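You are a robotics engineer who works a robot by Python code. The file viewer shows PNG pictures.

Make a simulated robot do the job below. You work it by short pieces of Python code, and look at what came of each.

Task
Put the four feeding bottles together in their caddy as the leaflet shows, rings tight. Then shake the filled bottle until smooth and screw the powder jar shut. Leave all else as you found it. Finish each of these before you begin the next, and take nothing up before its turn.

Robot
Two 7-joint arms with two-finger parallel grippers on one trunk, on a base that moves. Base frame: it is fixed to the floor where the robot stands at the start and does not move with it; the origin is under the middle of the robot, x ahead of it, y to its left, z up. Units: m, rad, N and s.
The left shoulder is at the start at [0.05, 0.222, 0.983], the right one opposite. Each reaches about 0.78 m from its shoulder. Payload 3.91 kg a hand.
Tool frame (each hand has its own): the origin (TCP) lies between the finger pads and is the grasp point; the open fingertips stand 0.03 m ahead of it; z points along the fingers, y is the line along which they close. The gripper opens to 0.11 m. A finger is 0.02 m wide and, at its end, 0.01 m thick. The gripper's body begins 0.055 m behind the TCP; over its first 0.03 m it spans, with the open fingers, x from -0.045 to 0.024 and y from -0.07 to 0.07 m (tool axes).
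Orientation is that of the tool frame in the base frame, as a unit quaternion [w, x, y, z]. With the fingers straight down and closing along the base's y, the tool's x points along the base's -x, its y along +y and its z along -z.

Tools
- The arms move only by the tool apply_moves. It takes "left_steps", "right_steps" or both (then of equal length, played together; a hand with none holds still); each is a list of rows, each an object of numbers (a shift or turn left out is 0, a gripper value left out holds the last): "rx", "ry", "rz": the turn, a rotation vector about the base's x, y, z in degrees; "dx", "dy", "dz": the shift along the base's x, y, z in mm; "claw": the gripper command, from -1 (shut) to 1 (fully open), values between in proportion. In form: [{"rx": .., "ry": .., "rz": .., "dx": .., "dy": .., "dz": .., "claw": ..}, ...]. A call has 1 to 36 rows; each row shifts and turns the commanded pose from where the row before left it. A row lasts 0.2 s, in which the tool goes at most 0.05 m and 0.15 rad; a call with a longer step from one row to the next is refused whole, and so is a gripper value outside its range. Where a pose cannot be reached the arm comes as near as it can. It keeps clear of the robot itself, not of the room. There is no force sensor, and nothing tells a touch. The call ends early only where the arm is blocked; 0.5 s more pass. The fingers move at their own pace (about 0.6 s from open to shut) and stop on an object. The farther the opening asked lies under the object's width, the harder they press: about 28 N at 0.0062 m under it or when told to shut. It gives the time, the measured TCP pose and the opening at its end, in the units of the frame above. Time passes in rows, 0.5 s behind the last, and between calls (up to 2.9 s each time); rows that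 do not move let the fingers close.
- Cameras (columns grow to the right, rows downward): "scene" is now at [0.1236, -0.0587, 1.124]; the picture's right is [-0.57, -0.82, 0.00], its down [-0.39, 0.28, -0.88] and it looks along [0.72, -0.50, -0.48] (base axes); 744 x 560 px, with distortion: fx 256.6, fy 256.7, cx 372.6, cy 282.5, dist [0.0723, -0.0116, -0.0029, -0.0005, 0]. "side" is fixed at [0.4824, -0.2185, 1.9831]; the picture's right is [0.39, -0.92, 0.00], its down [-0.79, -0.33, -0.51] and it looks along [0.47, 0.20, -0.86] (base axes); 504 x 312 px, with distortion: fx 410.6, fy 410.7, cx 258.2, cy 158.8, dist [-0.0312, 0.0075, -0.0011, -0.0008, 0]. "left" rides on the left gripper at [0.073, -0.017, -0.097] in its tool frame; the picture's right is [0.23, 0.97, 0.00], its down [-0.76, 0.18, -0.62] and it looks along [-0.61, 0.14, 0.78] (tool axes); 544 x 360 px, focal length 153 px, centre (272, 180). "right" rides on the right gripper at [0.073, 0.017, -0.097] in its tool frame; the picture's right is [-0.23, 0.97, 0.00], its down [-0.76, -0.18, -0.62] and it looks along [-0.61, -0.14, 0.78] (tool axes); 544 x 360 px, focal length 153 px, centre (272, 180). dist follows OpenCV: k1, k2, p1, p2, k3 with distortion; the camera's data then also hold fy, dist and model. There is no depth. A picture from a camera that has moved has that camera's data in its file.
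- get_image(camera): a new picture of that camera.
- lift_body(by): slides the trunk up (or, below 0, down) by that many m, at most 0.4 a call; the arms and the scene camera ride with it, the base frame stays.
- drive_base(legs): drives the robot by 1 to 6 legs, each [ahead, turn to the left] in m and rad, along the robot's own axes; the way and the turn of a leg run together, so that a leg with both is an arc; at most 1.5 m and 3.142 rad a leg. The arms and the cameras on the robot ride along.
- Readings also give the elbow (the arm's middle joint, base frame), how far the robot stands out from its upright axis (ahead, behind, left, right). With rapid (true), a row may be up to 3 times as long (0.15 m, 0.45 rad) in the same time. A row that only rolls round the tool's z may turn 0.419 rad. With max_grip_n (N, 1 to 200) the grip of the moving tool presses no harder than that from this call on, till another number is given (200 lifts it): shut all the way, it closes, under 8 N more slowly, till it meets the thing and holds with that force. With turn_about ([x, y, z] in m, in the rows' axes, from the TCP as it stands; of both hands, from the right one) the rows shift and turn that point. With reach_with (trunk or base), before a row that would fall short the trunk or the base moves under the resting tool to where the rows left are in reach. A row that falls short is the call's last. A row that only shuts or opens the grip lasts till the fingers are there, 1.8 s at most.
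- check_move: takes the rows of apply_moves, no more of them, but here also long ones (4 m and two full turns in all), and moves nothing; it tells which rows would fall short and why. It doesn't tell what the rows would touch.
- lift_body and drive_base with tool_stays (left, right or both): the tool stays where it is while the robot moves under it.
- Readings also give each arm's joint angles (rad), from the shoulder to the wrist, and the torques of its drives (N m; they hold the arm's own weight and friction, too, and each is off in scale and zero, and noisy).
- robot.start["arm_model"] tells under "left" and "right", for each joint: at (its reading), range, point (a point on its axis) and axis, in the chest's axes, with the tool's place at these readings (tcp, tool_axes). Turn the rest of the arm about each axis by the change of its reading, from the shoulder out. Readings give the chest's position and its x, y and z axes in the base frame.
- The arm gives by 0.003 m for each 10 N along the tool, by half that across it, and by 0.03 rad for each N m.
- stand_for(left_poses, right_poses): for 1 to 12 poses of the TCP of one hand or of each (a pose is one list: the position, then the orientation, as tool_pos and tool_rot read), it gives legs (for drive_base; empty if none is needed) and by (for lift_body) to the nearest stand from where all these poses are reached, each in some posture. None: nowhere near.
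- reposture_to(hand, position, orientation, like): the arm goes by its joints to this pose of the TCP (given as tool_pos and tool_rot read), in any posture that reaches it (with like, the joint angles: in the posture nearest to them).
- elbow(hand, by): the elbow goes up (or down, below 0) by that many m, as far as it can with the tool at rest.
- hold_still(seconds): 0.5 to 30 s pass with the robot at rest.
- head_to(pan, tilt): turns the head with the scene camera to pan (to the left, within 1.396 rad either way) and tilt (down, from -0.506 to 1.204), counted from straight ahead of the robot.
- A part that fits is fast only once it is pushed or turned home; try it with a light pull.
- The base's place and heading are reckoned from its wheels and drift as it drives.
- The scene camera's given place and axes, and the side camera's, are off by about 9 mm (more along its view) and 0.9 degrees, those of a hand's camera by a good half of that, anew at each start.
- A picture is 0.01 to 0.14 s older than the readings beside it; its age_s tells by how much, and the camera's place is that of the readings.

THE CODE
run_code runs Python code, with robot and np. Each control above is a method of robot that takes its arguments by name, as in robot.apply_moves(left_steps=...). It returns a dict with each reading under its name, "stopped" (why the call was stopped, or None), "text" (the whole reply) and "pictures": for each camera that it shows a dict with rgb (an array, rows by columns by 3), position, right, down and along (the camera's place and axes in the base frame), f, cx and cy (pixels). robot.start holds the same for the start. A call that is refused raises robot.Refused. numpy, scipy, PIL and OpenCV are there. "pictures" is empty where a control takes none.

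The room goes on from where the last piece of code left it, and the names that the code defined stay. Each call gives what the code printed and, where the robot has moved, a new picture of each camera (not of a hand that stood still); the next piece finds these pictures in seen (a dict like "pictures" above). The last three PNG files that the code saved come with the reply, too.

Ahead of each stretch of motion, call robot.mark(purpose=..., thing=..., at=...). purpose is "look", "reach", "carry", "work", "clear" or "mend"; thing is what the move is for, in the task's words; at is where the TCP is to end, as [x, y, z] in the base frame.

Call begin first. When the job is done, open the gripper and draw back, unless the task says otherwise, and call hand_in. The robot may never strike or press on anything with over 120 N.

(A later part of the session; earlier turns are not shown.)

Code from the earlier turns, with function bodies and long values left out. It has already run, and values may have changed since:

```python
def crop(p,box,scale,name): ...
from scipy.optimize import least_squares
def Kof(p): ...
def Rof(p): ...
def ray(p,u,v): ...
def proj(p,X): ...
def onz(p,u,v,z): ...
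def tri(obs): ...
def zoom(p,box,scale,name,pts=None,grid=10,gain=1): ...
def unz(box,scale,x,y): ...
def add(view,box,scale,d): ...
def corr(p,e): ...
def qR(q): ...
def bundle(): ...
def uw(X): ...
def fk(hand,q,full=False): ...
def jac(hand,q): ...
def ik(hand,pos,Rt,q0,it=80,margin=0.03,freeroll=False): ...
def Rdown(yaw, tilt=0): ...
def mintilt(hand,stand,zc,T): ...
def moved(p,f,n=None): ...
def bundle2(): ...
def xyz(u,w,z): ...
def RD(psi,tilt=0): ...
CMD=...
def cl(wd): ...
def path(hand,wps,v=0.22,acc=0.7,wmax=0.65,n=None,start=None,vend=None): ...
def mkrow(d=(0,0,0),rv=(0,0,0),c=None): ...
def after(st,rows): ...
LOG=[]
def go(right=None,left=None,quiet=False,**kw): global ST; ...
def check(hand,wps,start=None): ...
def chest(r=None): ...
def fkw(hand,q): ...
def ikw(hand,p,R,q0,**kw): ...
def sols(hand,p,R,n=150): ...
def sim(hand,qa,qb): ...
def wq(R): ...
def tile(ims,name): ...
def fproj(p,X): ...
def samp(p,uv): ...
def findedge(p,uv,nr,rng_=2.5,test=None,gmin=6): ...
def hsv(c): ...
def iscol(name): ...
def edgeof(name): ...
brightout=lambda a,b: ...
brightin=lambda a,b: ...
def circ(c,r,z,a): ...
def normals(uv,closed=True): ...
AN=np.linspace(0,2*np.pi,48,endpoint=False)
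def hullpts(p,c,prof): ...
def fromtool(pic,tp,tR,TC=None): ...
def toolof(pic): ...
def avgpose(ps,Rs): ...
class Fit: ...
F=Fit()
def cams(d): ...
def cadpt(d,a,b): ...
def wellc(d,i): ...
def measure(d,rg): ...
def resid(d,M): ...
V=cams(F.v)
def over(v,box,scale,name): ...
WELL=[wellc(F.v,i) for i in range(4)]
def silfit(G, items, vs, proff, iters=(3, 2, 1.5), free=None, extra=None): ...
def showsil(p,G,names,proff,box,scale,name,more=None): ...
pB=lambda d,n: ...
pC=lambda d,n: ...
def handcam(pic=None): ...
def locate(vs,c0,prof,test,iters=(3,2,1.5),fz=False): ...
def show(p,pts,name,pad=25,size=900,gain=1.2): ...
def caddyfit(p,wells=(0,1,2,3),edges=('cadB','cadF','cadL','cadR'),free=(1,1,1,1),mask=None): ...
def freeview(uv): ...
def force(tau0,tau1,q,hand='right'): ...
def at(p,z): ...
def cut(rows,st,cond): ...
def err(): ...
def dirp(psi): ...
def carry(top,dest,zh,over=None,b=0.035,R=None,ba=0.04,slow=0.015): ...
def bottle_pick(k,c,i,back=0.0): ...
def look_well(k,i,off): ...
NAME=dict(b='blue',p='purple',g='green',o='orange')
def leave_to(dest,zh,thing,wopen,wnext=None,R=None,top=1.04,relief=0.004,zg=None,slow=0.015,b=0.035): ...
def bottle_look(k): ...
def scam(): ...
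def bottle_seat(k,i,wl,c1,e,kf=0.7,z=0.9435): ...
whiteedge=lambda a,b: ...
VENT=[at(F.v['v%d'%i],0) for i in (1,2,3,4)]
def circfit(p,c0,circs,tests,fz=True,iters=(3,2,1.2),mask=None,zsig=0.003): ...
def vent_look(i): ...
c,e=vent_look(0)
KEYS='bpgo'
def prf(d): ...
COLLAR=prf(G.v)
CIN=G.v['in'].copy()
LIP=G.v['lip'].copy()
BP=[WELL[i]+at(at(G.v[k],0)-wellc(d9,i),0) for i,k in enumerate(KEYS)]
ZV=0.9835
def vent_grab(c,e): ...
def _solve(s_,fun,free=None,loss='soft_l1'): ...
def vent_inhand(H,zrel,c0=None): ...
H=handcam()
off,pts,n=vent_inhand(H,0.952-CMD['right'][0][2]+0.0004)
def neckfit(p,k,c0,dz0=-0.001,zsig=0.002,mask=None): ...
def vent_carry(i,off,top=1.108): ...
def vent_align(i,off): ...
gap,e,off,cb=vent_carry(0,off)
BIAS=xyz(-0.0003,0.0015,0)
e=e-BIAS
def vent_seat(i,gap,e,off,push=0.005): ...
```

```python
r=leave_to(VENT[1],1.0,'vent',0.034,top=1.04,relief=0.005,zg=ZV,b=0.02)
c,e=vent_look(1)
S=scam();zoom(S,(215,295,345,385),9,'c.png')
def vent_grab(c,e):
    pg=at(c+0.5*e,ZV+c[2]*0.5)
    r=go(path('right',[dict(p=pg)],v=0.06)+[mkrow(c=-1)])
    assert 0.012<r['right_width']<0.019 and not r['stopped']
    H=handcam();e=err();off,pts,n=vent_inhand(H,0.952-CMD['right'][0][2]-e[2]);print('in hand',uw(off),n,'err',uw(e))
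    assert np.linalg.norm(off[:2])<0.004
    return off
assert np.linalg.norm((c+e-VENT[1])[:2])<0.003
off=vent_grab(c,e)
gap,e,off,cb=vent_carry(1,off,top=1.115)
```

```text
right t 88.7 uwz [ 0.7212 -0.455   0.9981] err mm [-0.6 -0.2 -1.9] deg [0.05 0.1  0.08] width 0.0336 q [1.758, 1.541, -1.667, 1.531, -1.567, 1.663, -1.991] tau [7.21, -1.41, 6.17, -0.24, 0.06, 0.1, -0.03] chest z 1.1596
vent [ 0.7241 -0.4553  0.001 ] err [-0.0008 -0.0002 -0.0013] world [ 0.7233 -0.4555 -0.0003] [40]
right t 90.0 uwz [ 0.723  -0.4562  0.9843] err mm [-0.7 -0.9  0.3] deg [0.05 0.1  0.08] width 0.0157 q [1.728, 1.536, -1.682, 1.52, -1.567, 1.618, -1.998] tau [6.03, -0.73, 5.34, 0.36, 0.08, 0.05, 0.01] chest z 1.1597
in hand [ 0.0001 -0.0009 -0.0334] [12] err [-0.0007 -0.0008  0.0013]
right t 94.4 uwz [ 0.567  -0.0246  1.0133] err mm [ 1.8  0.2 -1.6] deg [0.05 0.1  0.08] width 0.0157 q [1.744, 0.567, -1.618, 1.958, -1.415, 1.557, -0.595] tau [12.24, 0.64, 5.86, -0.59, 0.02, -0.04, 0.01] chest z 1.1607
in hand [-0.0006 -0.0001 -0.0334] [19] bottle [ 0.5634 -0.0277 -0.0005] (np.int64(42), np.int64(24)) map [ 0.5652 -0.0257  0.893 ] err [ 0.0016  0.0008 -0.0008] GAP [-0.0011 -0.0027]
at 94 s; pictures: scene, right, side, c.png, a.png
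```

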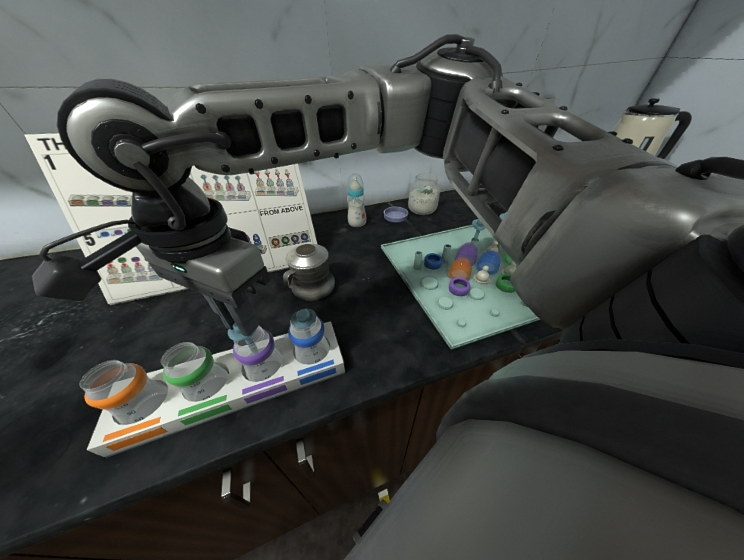

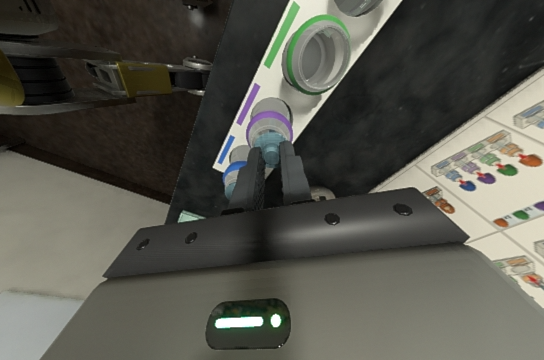

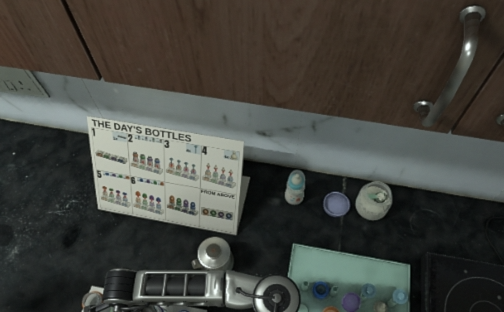

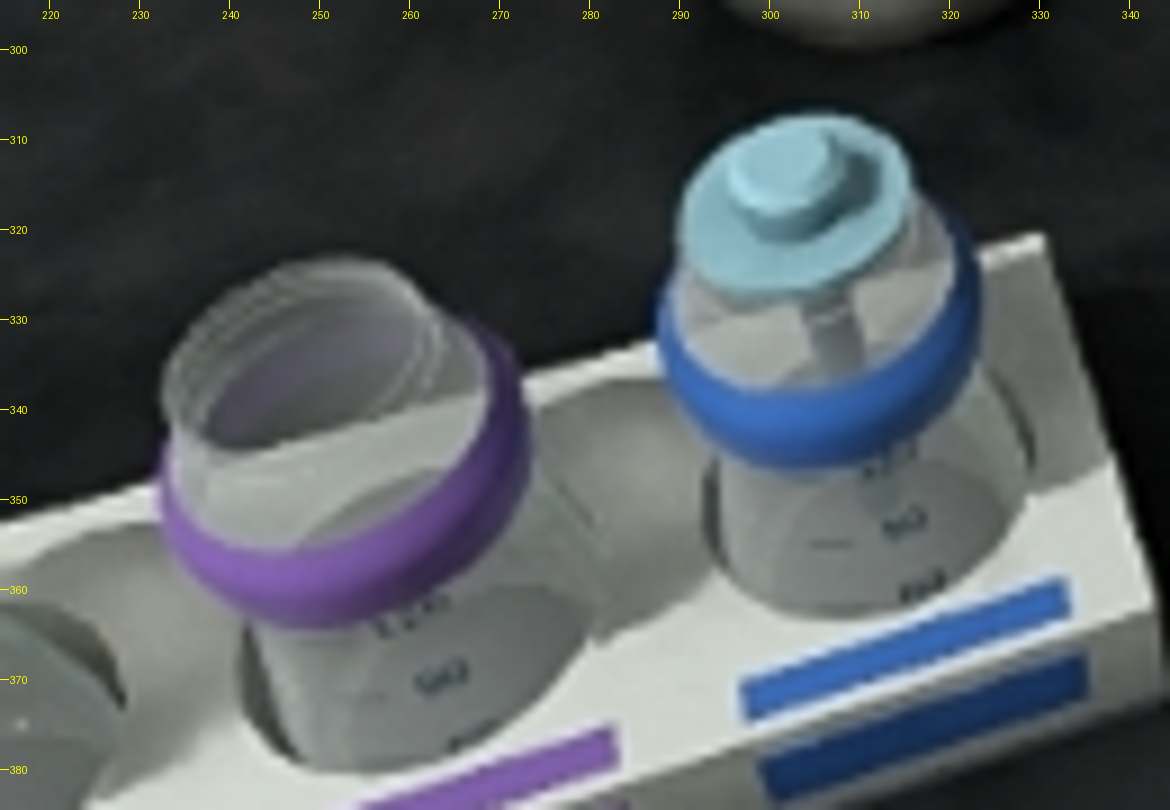

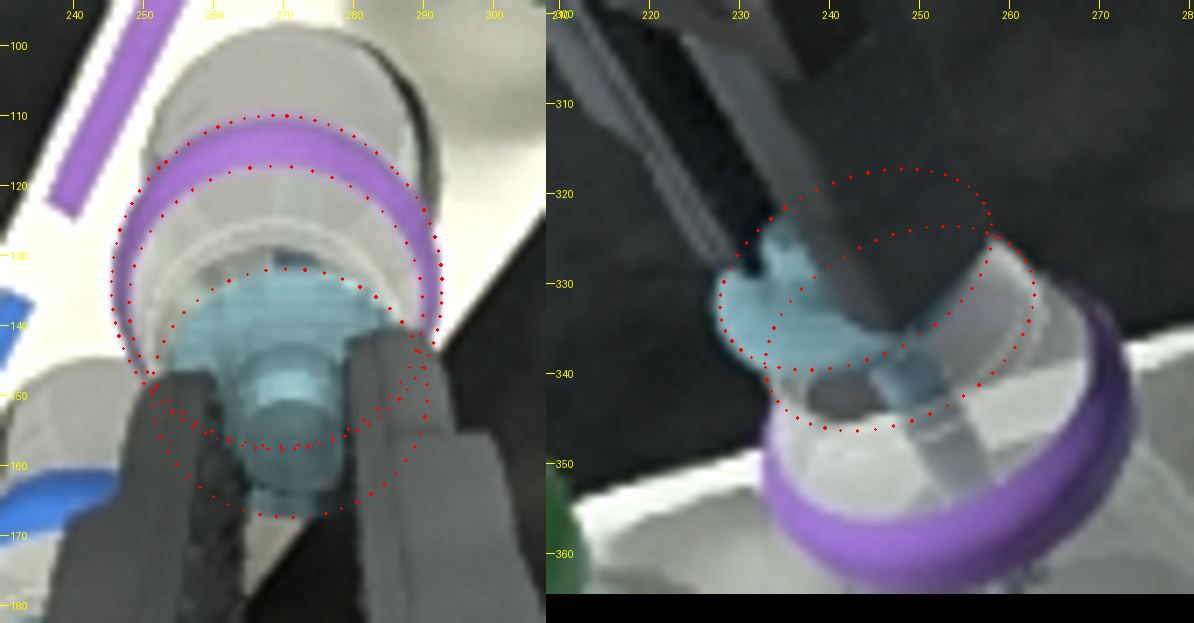

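```python
hgt,f=vent_seat(1,gap,e,off)
assert hgt<0.0045 and f[2]<-6
BP=[b+xyz(0,-0.001,0) for b in BP]
r=leave_to(VENT[2],1.0,'vent',0.034,top=1.04,relief=0.005,zg=ZV,b=0.02)
c,e=vent_look(2)
assert np.linalg.norm((c+e-VENT[2])[:2])<0.003
off=vent_grab(c,e)
gap,e,off,cb=vent_carry(2,off,top=1.115)
```

```text
right t 95.5 uwz [ 0.5636 -0.027   1.0012] err mm [-1.   0.3  3.9] deg [0.21 0.15 0.08] width 0.0157 q [1.719, 0.578, -1.634, 1.976, -1.447, 1.536, -0.588] tau [8.67, -0.35, 2.4, -0.65, -0.07, -0.05, -0.05] chest z 1.1602
in hand [-0.0002 -0.0003 -0.0336] err [ 0.0002 -0.0003  0.0041] GAP [0.     0.0001] flange top over lip 0.0015626720516505044 force [  1.2973   3.9313 -11.3444]
right t 99.4 uwz [ 0.7209 -0.5307  1.0002] err mm [-0.7 -0.3  0.2] deg [ 0.1  -0.05  0.08] width 0.0336 q [1.623, 1.58, -1.525, 1.318, -1.593, 1.669, -2.246] tau [5.94, 0.37, 5.59, 0.39, 0.1, -0.04, 0.03] chest z 1.162
vent [ 0.7227 -0.5301 -0.0003] err [ 0.0004 -0.0007  0.0004] world [ 0.7232 -0.5308  0.    ] [42]
right t 100.6 uwz [ 0.722  -0.5296  0.9847] err mm [-1.   0.9  1.4] deg [-0.05  0.15 -0.03] width 0.016 q [1.602, 1.58, -1.529, 1.319, -1.588, 1.644, -2.241] tau [5.85, -0.8, 4.97, 0.1, 0.14, -0.1, -0.03] chest z 1.152
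in hand [ 0.0004  0.0001 -0.032 ] [17] err [-0.0011 -0.      0.001 ]
right t 106.2 uwz [0.5634 0.0534 1.0115] err mm [-1.   0.4 -2. ] deg [ 0.21  0.15 -0.03] width 0.0157 q [2.056, 0.234, -1.983, 1.7, -1.114, 1.251, -0.689] tau [12.64, 1.38, 5.1, -2.36, -0.03, -0.1, 0.0] chest z 1.154
in hand [ 0.0011  0.0002 -0.0319] [17] bottle [0.5639 0.0516 0.0003] (np.int64(42), np.int64(24)) map [0.5647 0.0531 0.893 ] err [ 0.      0.0003 -0.0009] GAP [-0.0015 -0.0016]
at 106 s; pictures: scene, right, side, b.png, a.png
```

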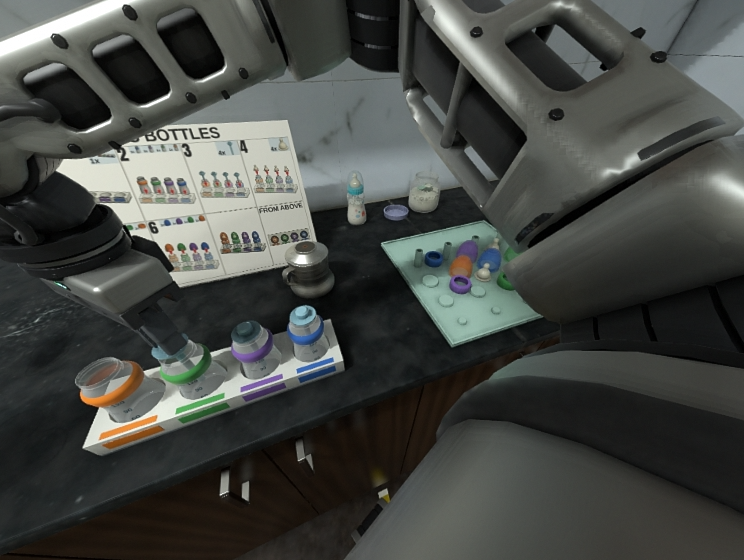

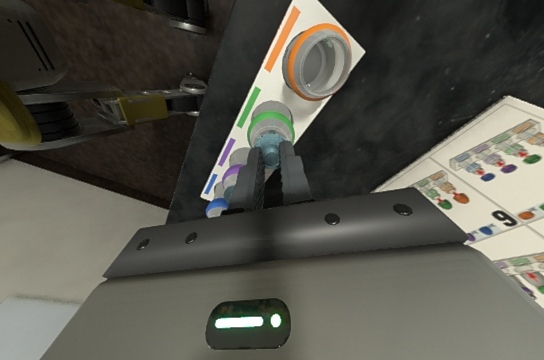

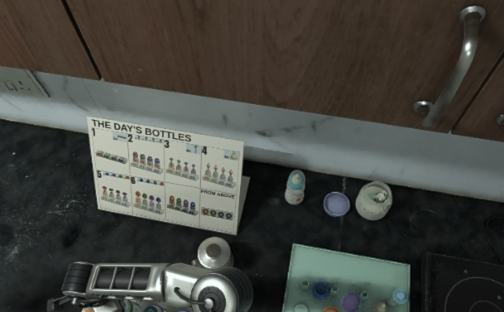

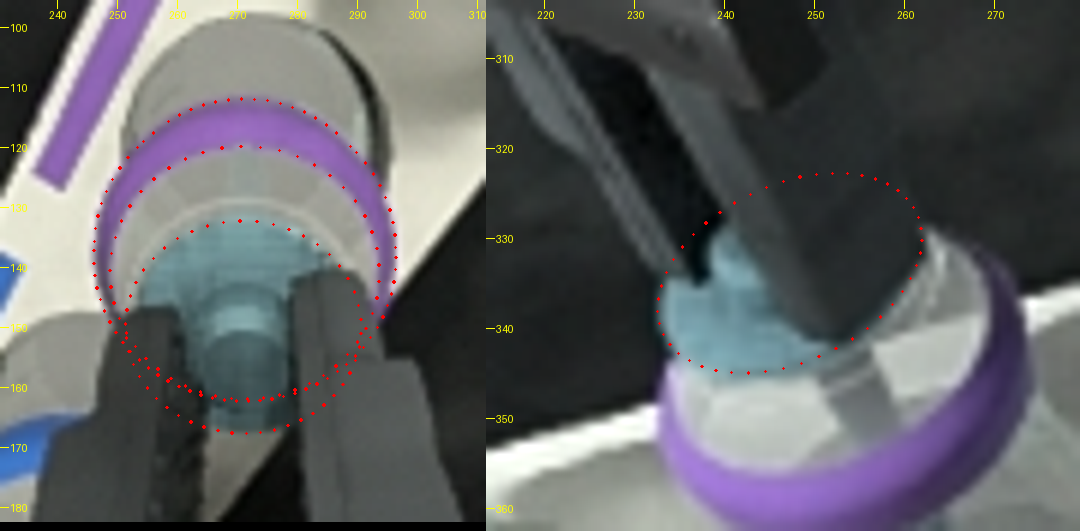

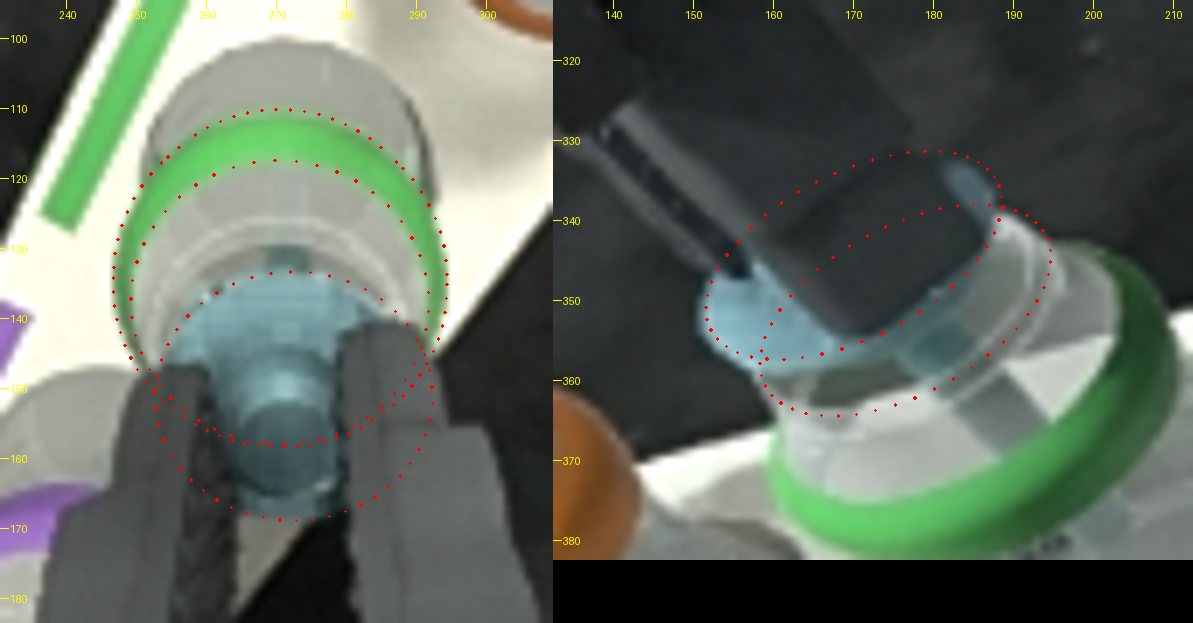

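```python
def onx(off):
    d=CMD['right'][1].apply([1,0,0]);d[2]=0;d/=np.linalg.norm(d);return at(d*(d@off),off[2])
_vi=vent_inhand
def vent_inhand(H,zrel,c0=None):
    o_,p_,n_=_vi(H,zrel,c0);return onx(o_),p_,n_
off=onx(off);gap=at(cb-CMD['right'][0]-off,0);print(uw(gap))
hgt,f=vent_seat(2,gap,e,off)
assert hgt<0.0045 and f[2]<-6
print(check('right',[dict(p=at(CMD['right'][0],1.04)),dict(p=at(VENT[3],1.04)),dict(p=at(VENT[3],0.98)),dict(p=at(VENT[3],1.115)),dict(p=at(WELL[3],1.12)),dict(p=at(WELL[3],0.99))]))
```

```text
[-0.0009 -0.001   0.    ]
right t 107.0 uwz [0.5628 0.0532 1.001 ] err mm [-0.7  1.1  5.2] deg [0.15 0.05 0.08] width 0.0157 q [2.037, 0.232, -1.995, 1.712, -1.138, 1.229, -0.677] tau [8.5, 1.16, 2.13, -1.37, -0.11, -0.13, -0.07] chest z 1.155
in hand [ 0.0006 -0.0006 -0.0323] err [-0.0006  0.0009  0.0058] GAP [0.0007 0.0004] flange top over lip 0.003034667363595811 force [  1.84    -1.1316 -11.101 ]
every row is in reach
at 107 s; pictures: scene, right, side, b.png
```

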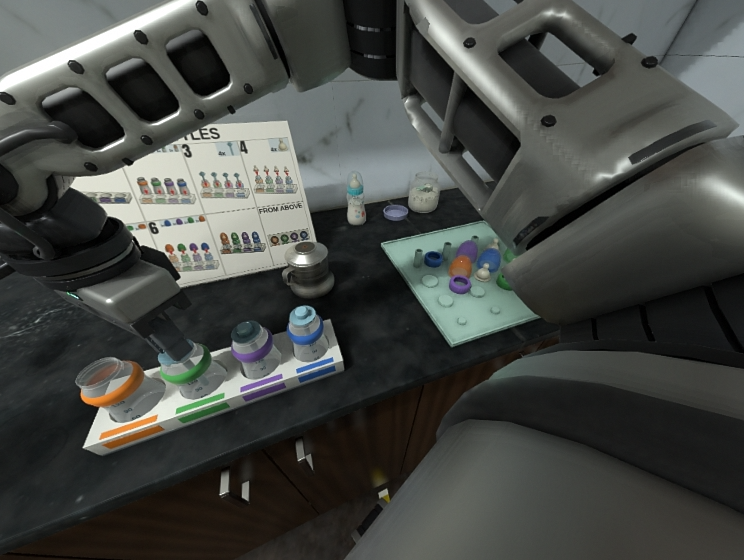

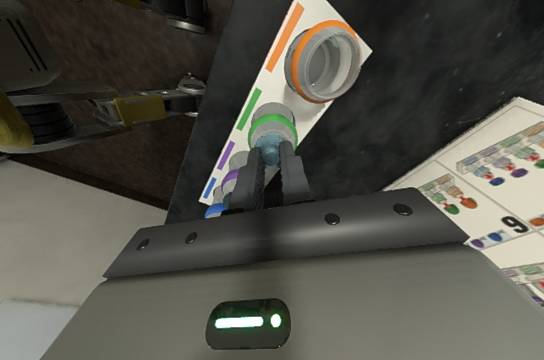

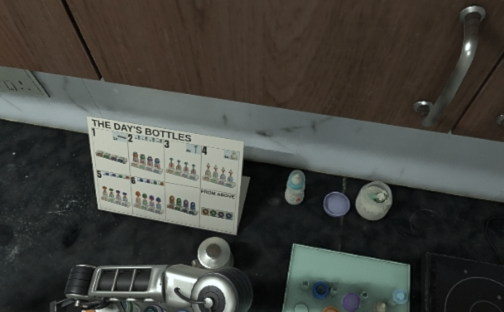

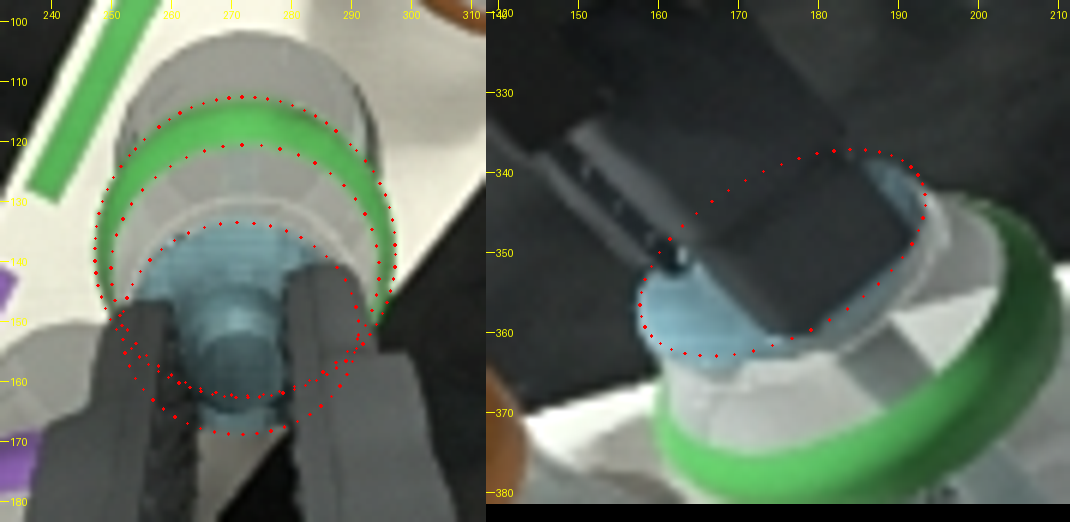

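```python
r=leave_to(VENT[3],1.0,'vent',0.034,top=1.04,relief=0.005,zg=ZV,b=0.02)
c,e=vent_look(3)
assert np.linalg.norm((c+e-VENT[3])[:2])<0.003 and not r['stopped']
off=vent_grab(c,e)
print(check('right',[dict(p=at(VENT[3],1.115)),dict(p=at(WELL[3],1.12)),dict(p=at(WELL[3],0.99))]))
gap,e,off,cb=vent_carry(3,off,top=1.113)
```

```text
right t 111.9 uwz [ 0.7204 -0.6079  0.9992] err mm [-1.3 -1.6 -0.8] deg [0.21 0.15 0.08] width 0.0336 q [2.117, 1.552, -2.0, 1.012, -1.621, 1.679, -2.525] tau [6.3, -6.67, 5.22, 0.47, -0.03, 0.1, -0.02] chest z 1.1539
vent [ 0.7243 -0.6061  0.0016] err [-0.0005 -0.0011 -0.0009] world [ 0.7238 -0.6073  0.0006] [39]
right t 113.1 uwz [ 0.7215 -0.6075  0.9846] err mm [-2.5 -0.8  0.3] deg [0.21 0.15 0.19] width 0.0157 q [2.077, 1.546, -2.019, 1.005, -1.59, 1.628, -2.527] tau [5.91, -5.82, 4.83, 0.41, 0.14, 0.05, 0.02] chest z 1.1539
in hand [ 0.0005 -0.0005 -0.0327] [14] err [-0.0009 -0.0004  0.0003]
every row is in reach
right t 119.1 uwz [0.5644 0.1289 1.0135] err mm [-1.3 -0.1 -0.7] deg [ 0.26 -0.01  0.19] width 0.0155 q [2.03, -0.024, -2.007, 1.374, -1.007, 1.267, -0.775] tau [13.24, 2.47, 4.64, -3.18, 0.03, 0.04, -0.08] chest z 1.1524
in hand [-0.0002  0.0002 -0.0327] [17] bottle [0.5661 0.1269 0.0003] (np.int64(43), np.int64(26)) map [0.5663 0.1285 0.893 ] err [-0.0001  0.0002 -0.0011] GAP [ 0.0006 -0.0022]
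at 119 s; pictures: scene, right, side, a.png
```

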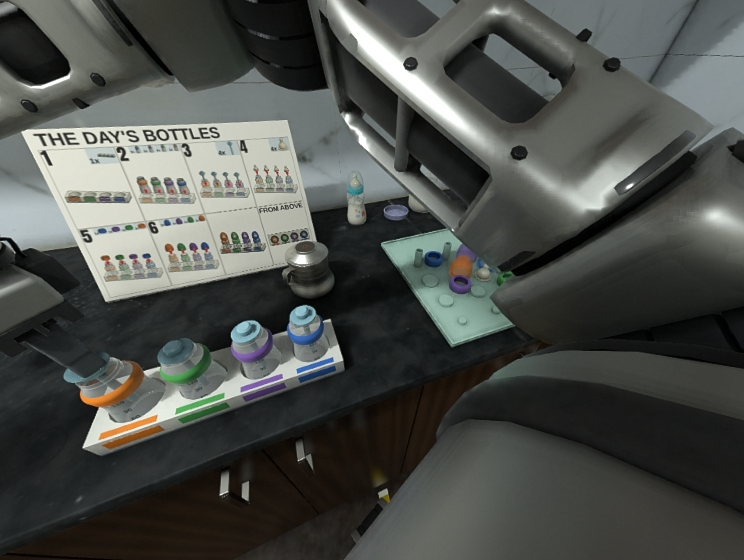

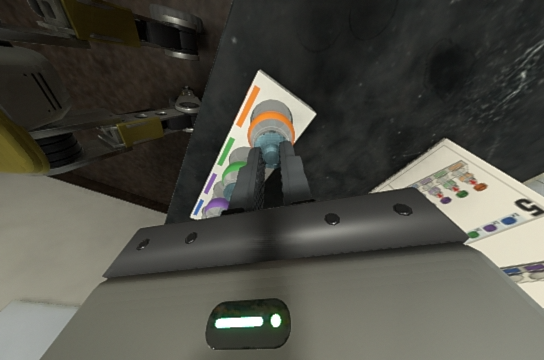

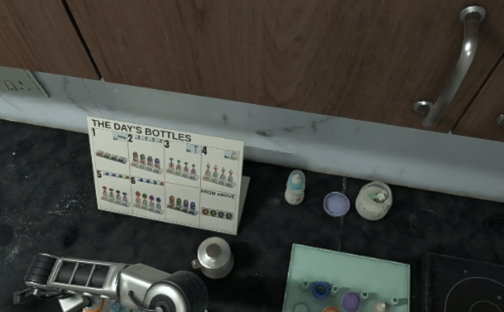

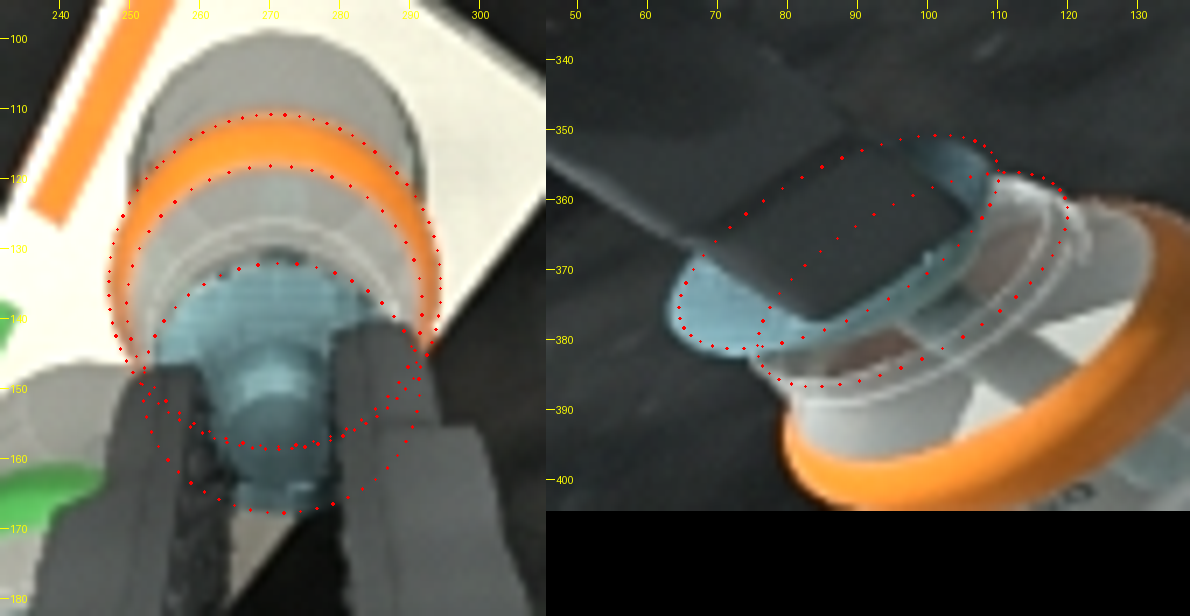

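```python
hgt,f=vent_seat(3,gap,e,off)
TEAT={k:at(F.v['t'+k],0) for k in 'ABCD'}
prof=[(0.0185,0.8645),(0.0185,0.867),(0.0135,0.868),(0.0135,0.874),(0.010,0.882),(0.0048,0.887),(0.004,0.892),(0.0058,0.897),(0.003,0.902)]
def rings_(p,c,prof,step=2): return np.vstack([fproj(p,circ(c,r_,z_,AN[::step])) for r_,z_ in prof])
def sidepts(p,c,prof):
    d=at(np.array(c)[:2]-p['position'][:2],0);n=np.cross(d/np.linalg.norm(d),[0,0,1])
    return np.vstack([fproj(p,[at(c,z_)+s_*r_*n for r_,z_ in prof]) for s_ in (1,-1)])
ims=[]
for v,k in (('S1','D'),('S0','D'),('S8','B')):
    p=V[v];ims.append(show(p,[sidepts(p,TEAT[k],prof),rings_(p,TEAT[k],prof[1:2],1)],'c.png',pad=5,size=520))
tile(ims,'c.png')
ims=[]
for v,k in (('R8','D'),('R8','B'),('L0','D')):
    p=V[v];ims.append(show(p,[sidepts(p,TEAT[k],prof),rings_(p,TEAT[k],prof[1:2],1)],'a.png',pad=5,size=520))
tile(ims,'a.png')
```

```text
right t 120.2 uwz [0.5655 0.1279 1.0011] err mm [-0.8  1.1  4.5] deg [0.52 0.24 0.08] width 0.0155 q [2.009, -0.021, -2.019, 1.388, -1.025, 1.241, -0.766] tau [7.95, 1.74, 1.08, -0.53, -0.17, 0.03, -0.07] chest z 1.1537
in hand [-0.0005  0.0005 -0.0326] err [-0.0008  0.0014  0.0049] GAP [ 0.0008 -0.0012] flange top over lip 0.002267925536240556 force [ -1.5701  -6.1042 -14.2338]
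at 120 s; pictures: scene, right, side, b.png, c.png, a.png
```

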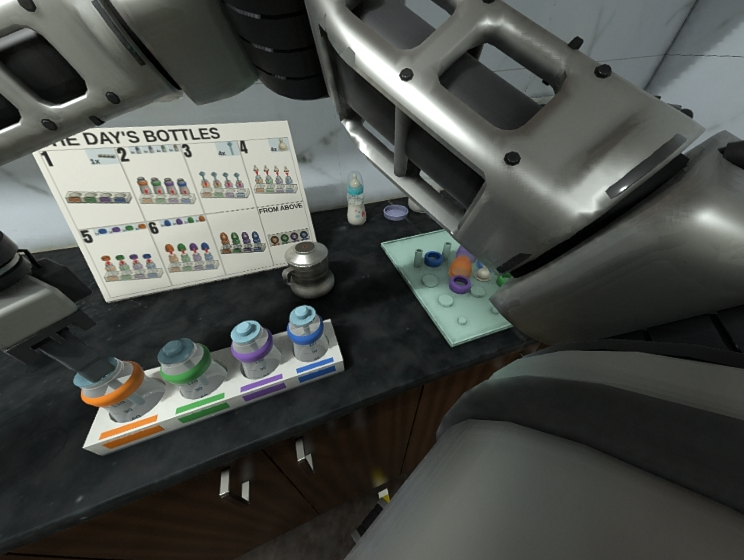

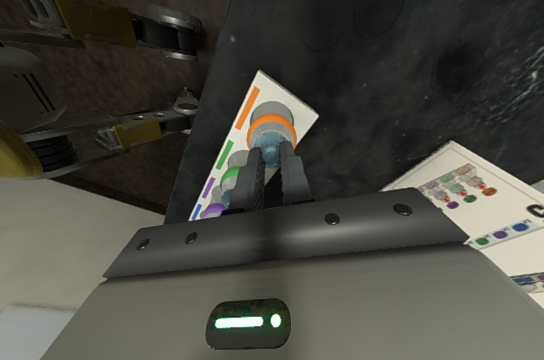

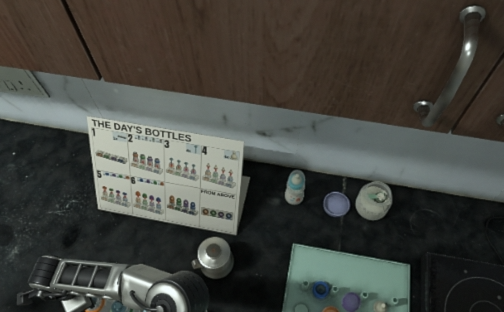

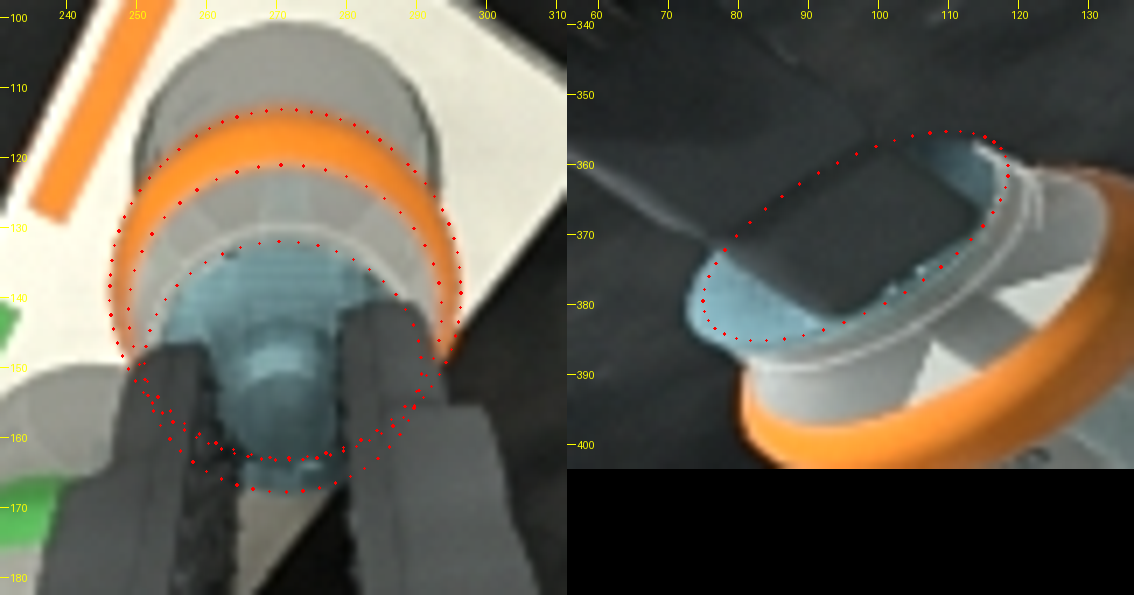

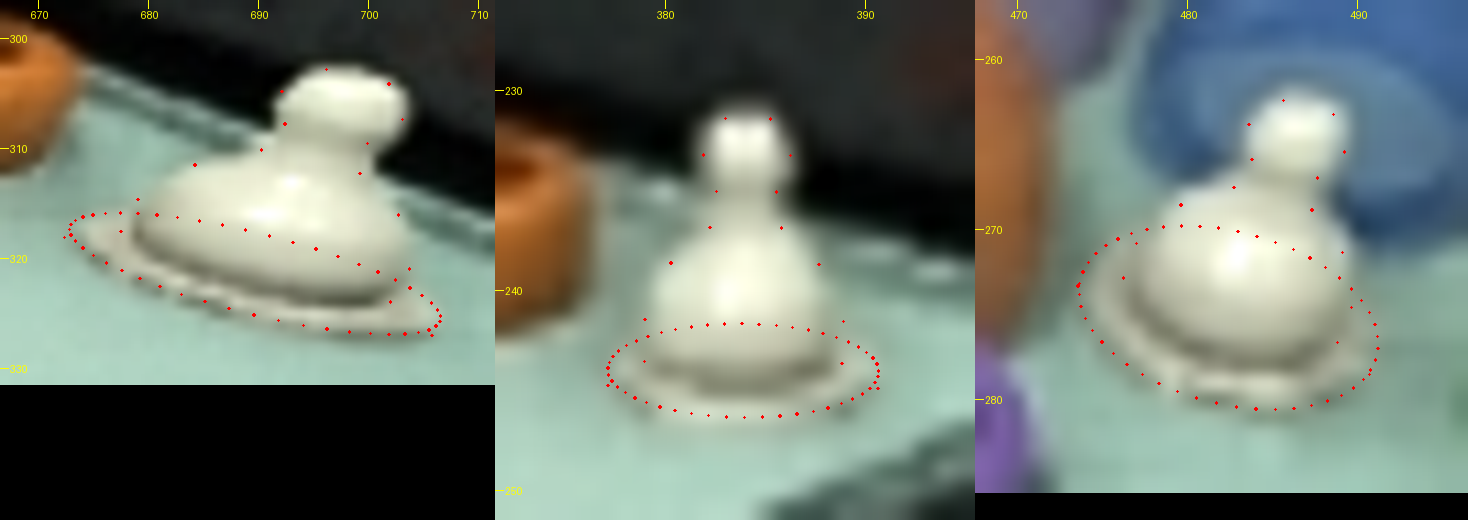

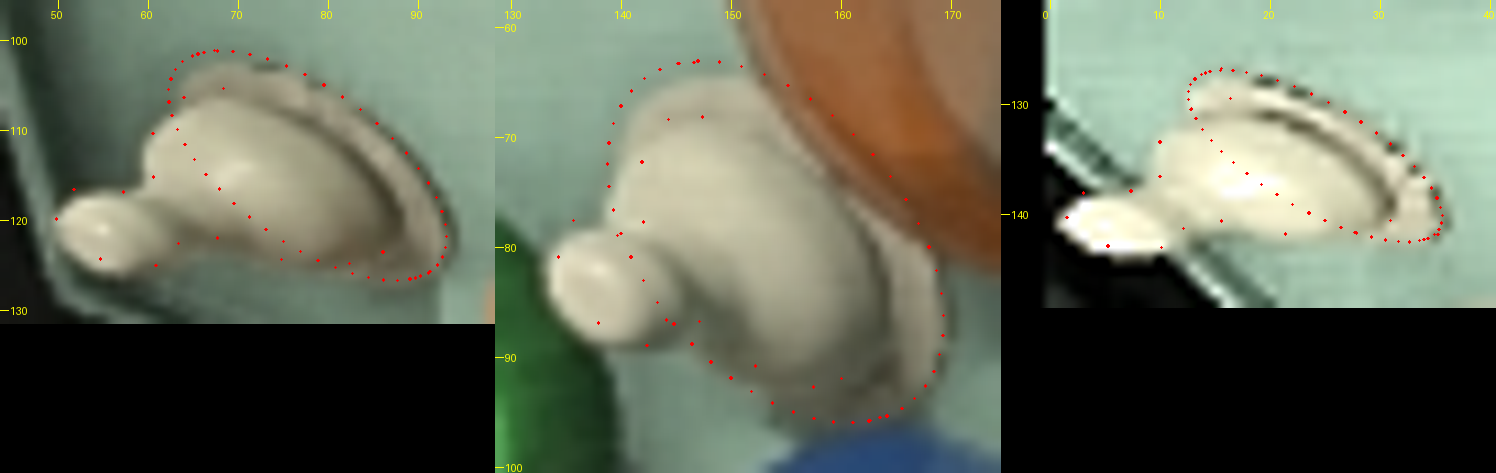

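```python
r=go([mkrow(xyz(0.0005,-0.0006,0.0046))])
H=handcam();e=err();off2,pts,n=vent_inhand(H,off[2],CMD['right'][0]+off);cb,pb,nb=neckfit(H,'o',BP[3]-e,-0.001-e[2],zsig=0.001)
print('GAP',uw(at(cb-CMD['right'][0]-off2,0))[:2],uw(e),CMD['right'][0][2]+off2[2]-(LIP[1]+cb[2]))
for k in 'BCAD':
    for psi in (-45,-75):
        print(k,psi,check('right',[dict(p=at(CMD['right'][0],1.05)),dict(p=xyz(0.6,-0.3,1.05)),dict(p=at(TEAT[k],0.97),R=RD(psi)),dict(p=at(TEAT[k],0.915)),dict(p=at(TEAT[k],0.98)),dict(p=xyz(0.58,-0.3,1.08)),dict(p=at(WELL[3],1.09),R=RD(-45)),dict(p=at(WELL[3],1.02))]))
```

```text
right t 120.7 uwz [0.5658 0.1276 1.0013] err mm [-1.   1.4  0.1] deg [0.52 0.24 0.08] width 0.0155 q [2.011, -0.017, -2.018, 1.391, -1.025, 1.241, -0.766] tau [12.16, 3.15, 3.06, -1.93, -0.16, 0.28, -0.07] chest z 1.1533
GAP [ 0.0009 -0.0013] [-0.0008  0.0017  0.0006] 0.0025548359304373713
B -45 every row is in reach
B -75 every row is in reach
C -45 every row is in reach
C -75 every row is in reach
A -45 every row is in reach
A -75 every row is in reach
D -45 every row is in reach
D -75 every row is in reach
at 121 s; pictures: scene, side
```

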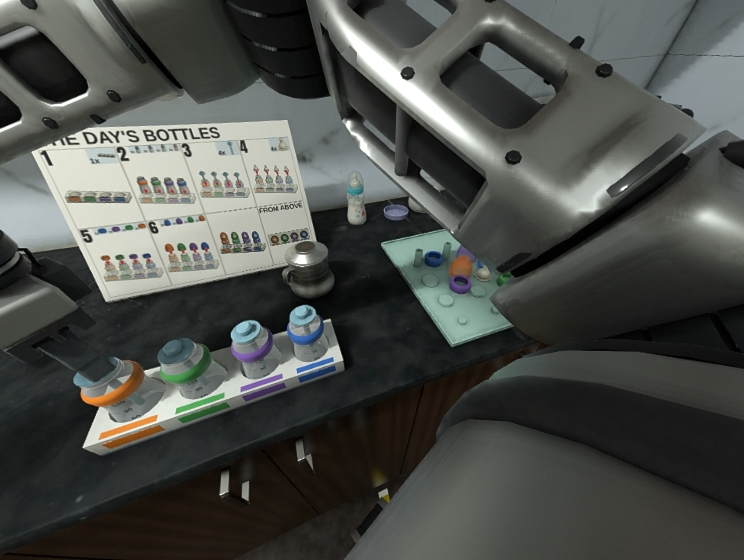

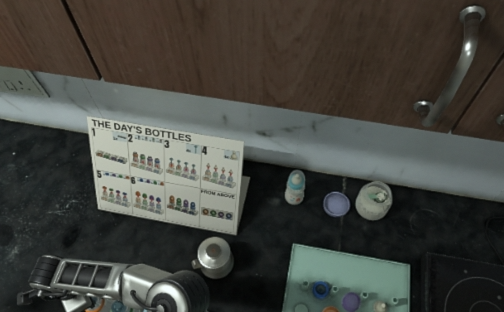

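```python
r=go([mkrow(xyz(0.0009,-0.0013,0.0007))])
H=handcam();e=err();off2,pts,n=vent_inhand(H,off[2],CMD['right'][0]+off);cb,pb,nb=neckfit(H,'o',BP[3]-e,-0.001-e[2],zsig=0.001)
print('GAP',uw(at(cb-CMD['right'][0]-off2,0))[:2],uw(e),CMD['right'][0][2]+off2[2]-(LIP[1]+cb[2]))
show(H,pts+pb,'b.png',pad=15,size=700)
```

```text
right t 121.2 uwz [0.5659 0.1256 1.0012] err mm [-1.8  0.7 -0.7] deg [ 0.36  0.19 -0.03] width 0.0155 q [2.012, -0.012, -2.018, 1.396, -1.026, 1.243, -0.766] tau [12.89, 2.24, 3.88, -2.71, 0.0, 0.25, -0.08] chest z 1.1536
GAP [-0.0001  0.0008] [-0.0008  0.0004 -0.0004] 0.0023966483557383844
at 121 s; pictures: scene, side, b.png
```

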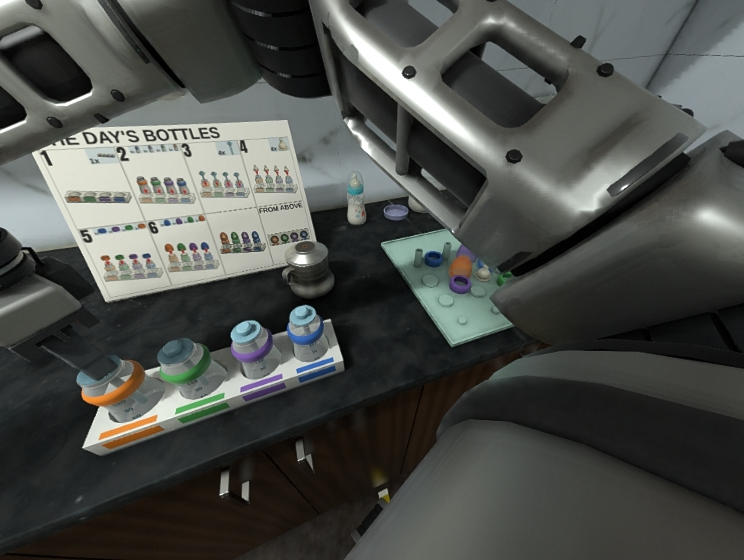

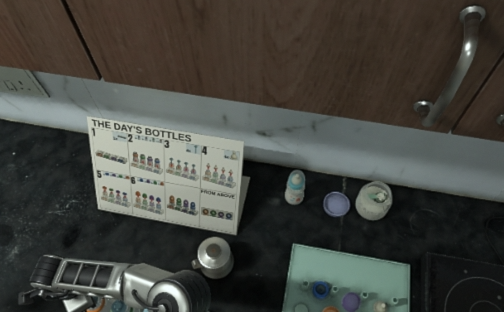

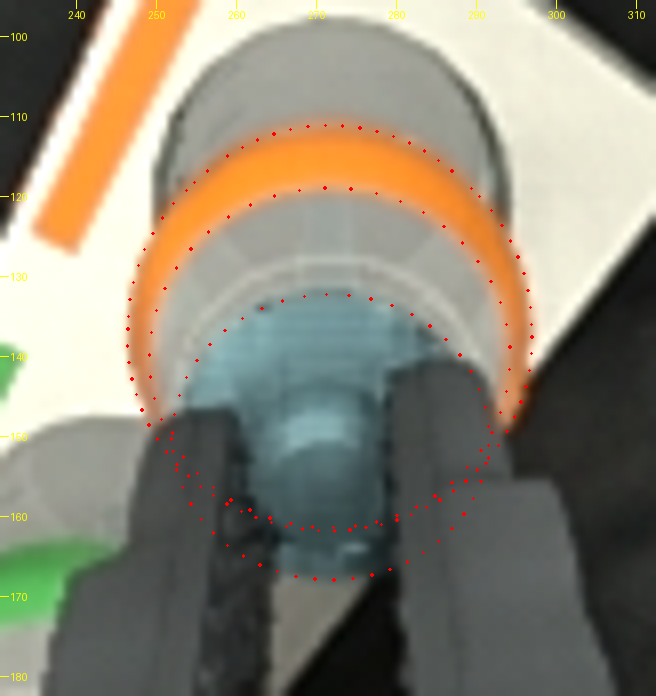

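```python
ZT=0.919
r=leave_to(TEAT['B'],0.947,'teat',0.034,wnext=0.023,top=1.045,relief=0.0,zg=ZT,b=0.02)
isT=iscol('t')
def teat_look(k):
    H=handcam();e=err()
    c,pts,n=circfit(H,TEAT[k]-e,[(0.0181,0.8665-e[2])],[edgeof('t')],zsig=0.001);c[2]-=e[2];print('teat',uw(c),'err',uw(e),'world',uw(c+e),'map',uw(TEAT[k]),n)
    show(H,pts+[fproj(H,circ(c,0.0055,0.897+c[2],AN[::2]))],'a.png',pad=25,size=800);return c,e
c,e=teat_look('B')
S=scam();zoom(S,(65,295,350,430),5,'b.png')
```

```text
right t 126.2 uwz [ 0.6301 -0.4953  0.9447] err mm [-2.9  1.4 -2.3] deg [ 0.21  0.15 -0.03] width 0.0233 q [1.908, 1.894, -1.871, 1.819, -1.665, 1.616, -2.042] tau [3.08, -3.94, 6.14, 0.49, 0.06, -0.01, -0.04] chest z 1.1551
teat [ 0.6376 -0.4979  0.0015] err [-0.0026  0.0016 -0.0016] world [ 0.6351 -0.4962 -0.0001] map [ 0.6329 -0.4966  0.    ] [39]
at 126 s; pictures: scene, right, side, a.png, b.png
```

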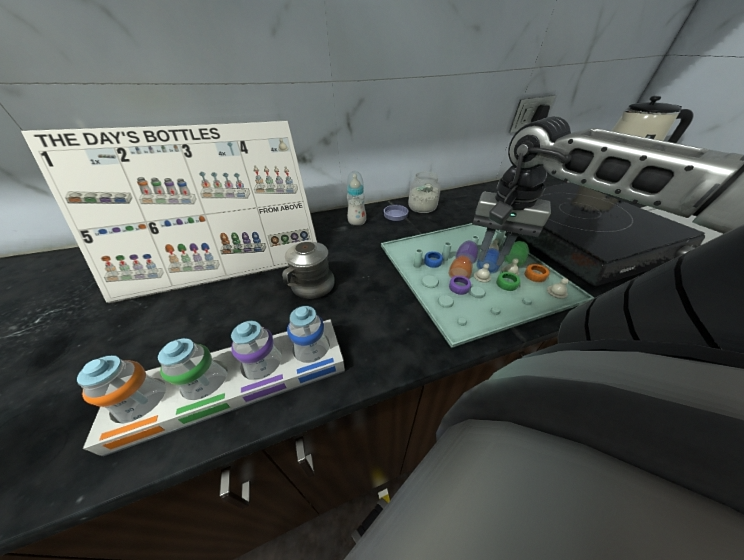

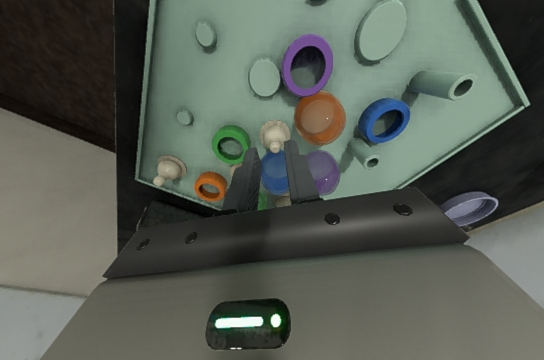

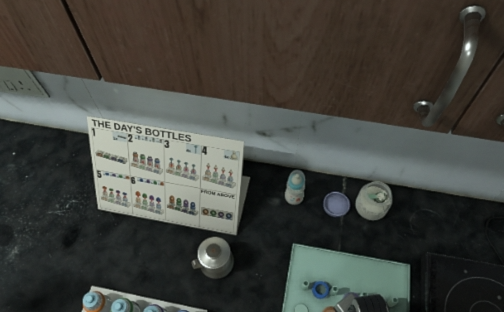

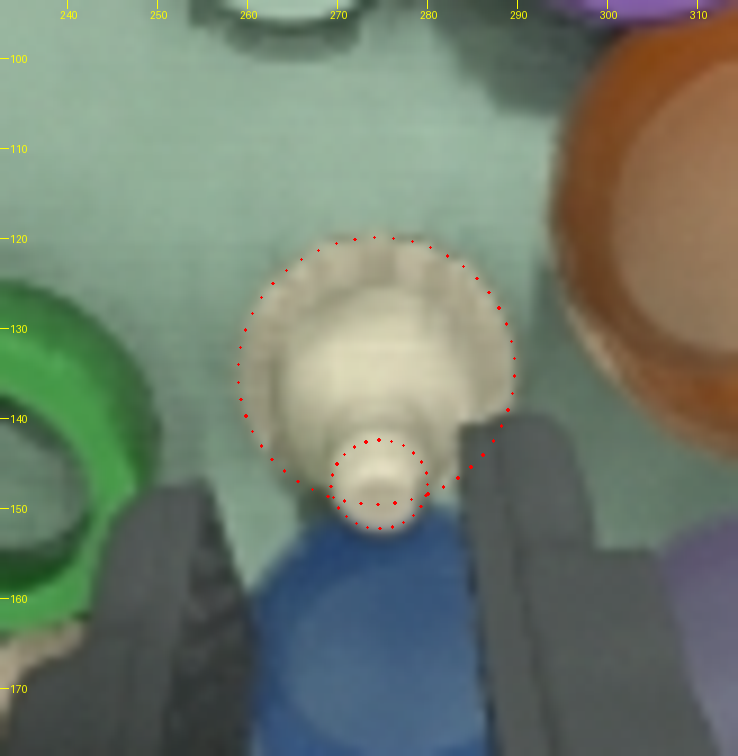

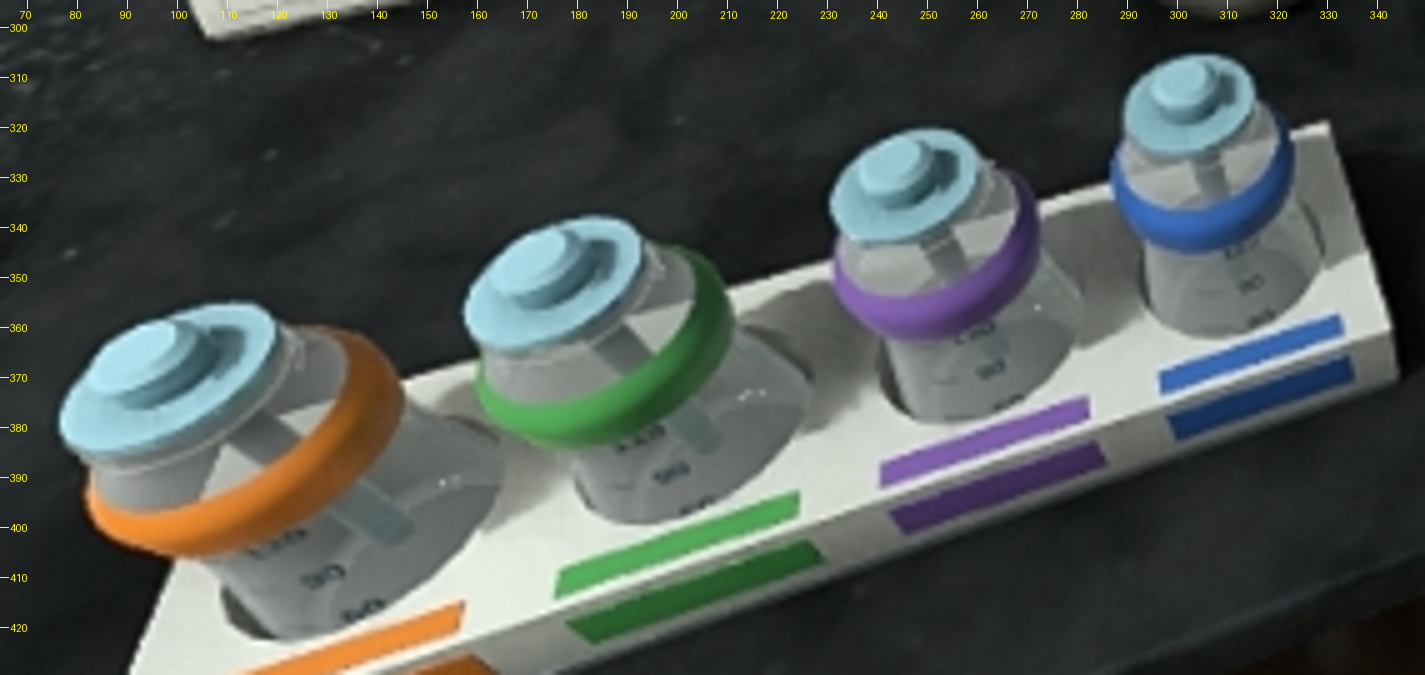

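```python
def teat_inhand(H,zrel,c0=None,zsig=0.0007):
    tp=CMD['right'][0]
    c1,pts,n=circfit(H,tp if c0 is None else c0,[(0.0181,tp[2]+zrel)],[edgeof('t')],mask=lambda uv:(uv[:,1]<141)|((uv[:,1]<146)&(uv[:,0]<270)),zsig=zsig)
    return np.r_[c1[:2]-tp[:2],zrel+c1[2]],pts,n
def teat_grab(c,e):
    pg=at(c+0.5*e,ZT+c[2]*0.5)
    r=go(path('right',[dict(p=at(pg,0.94),b=0.003),dict(p=pg)],v=0.05)+[mkrow(c=-1)])
    H=handcam();e=err();off,pts,n=teat_inhand(H,0.8665-CMD['right'][0][2]-e[2]);print('in hand',uw(off),n,'err',uw(e))
    show(H,pts,'a.png',pad=25,size=800)
    return off,r['right_width']
off,wd=teat_grab(c,e)
```

```text
right t 127.9 uwz [ 0.6342 -0.4966  0.9183] err mm [-2.2  0.4 -1.5] deg [ 0.15  0.05 -0.03] width 0.0101 q [1.869, 1.873, -1.934, 1.791, -1.67, 1.513, -2.044] tau [3.59, -2.66, 6.03, 0.39, 0.06, 0.03, -0.03] chest z 1.1551
in hand [ 0.0012 -0.0003 -0.0523] [24] err [-0.0014  0.0014 -0.0008]
at 128 s; pictures: scene, right, side, a.png
```

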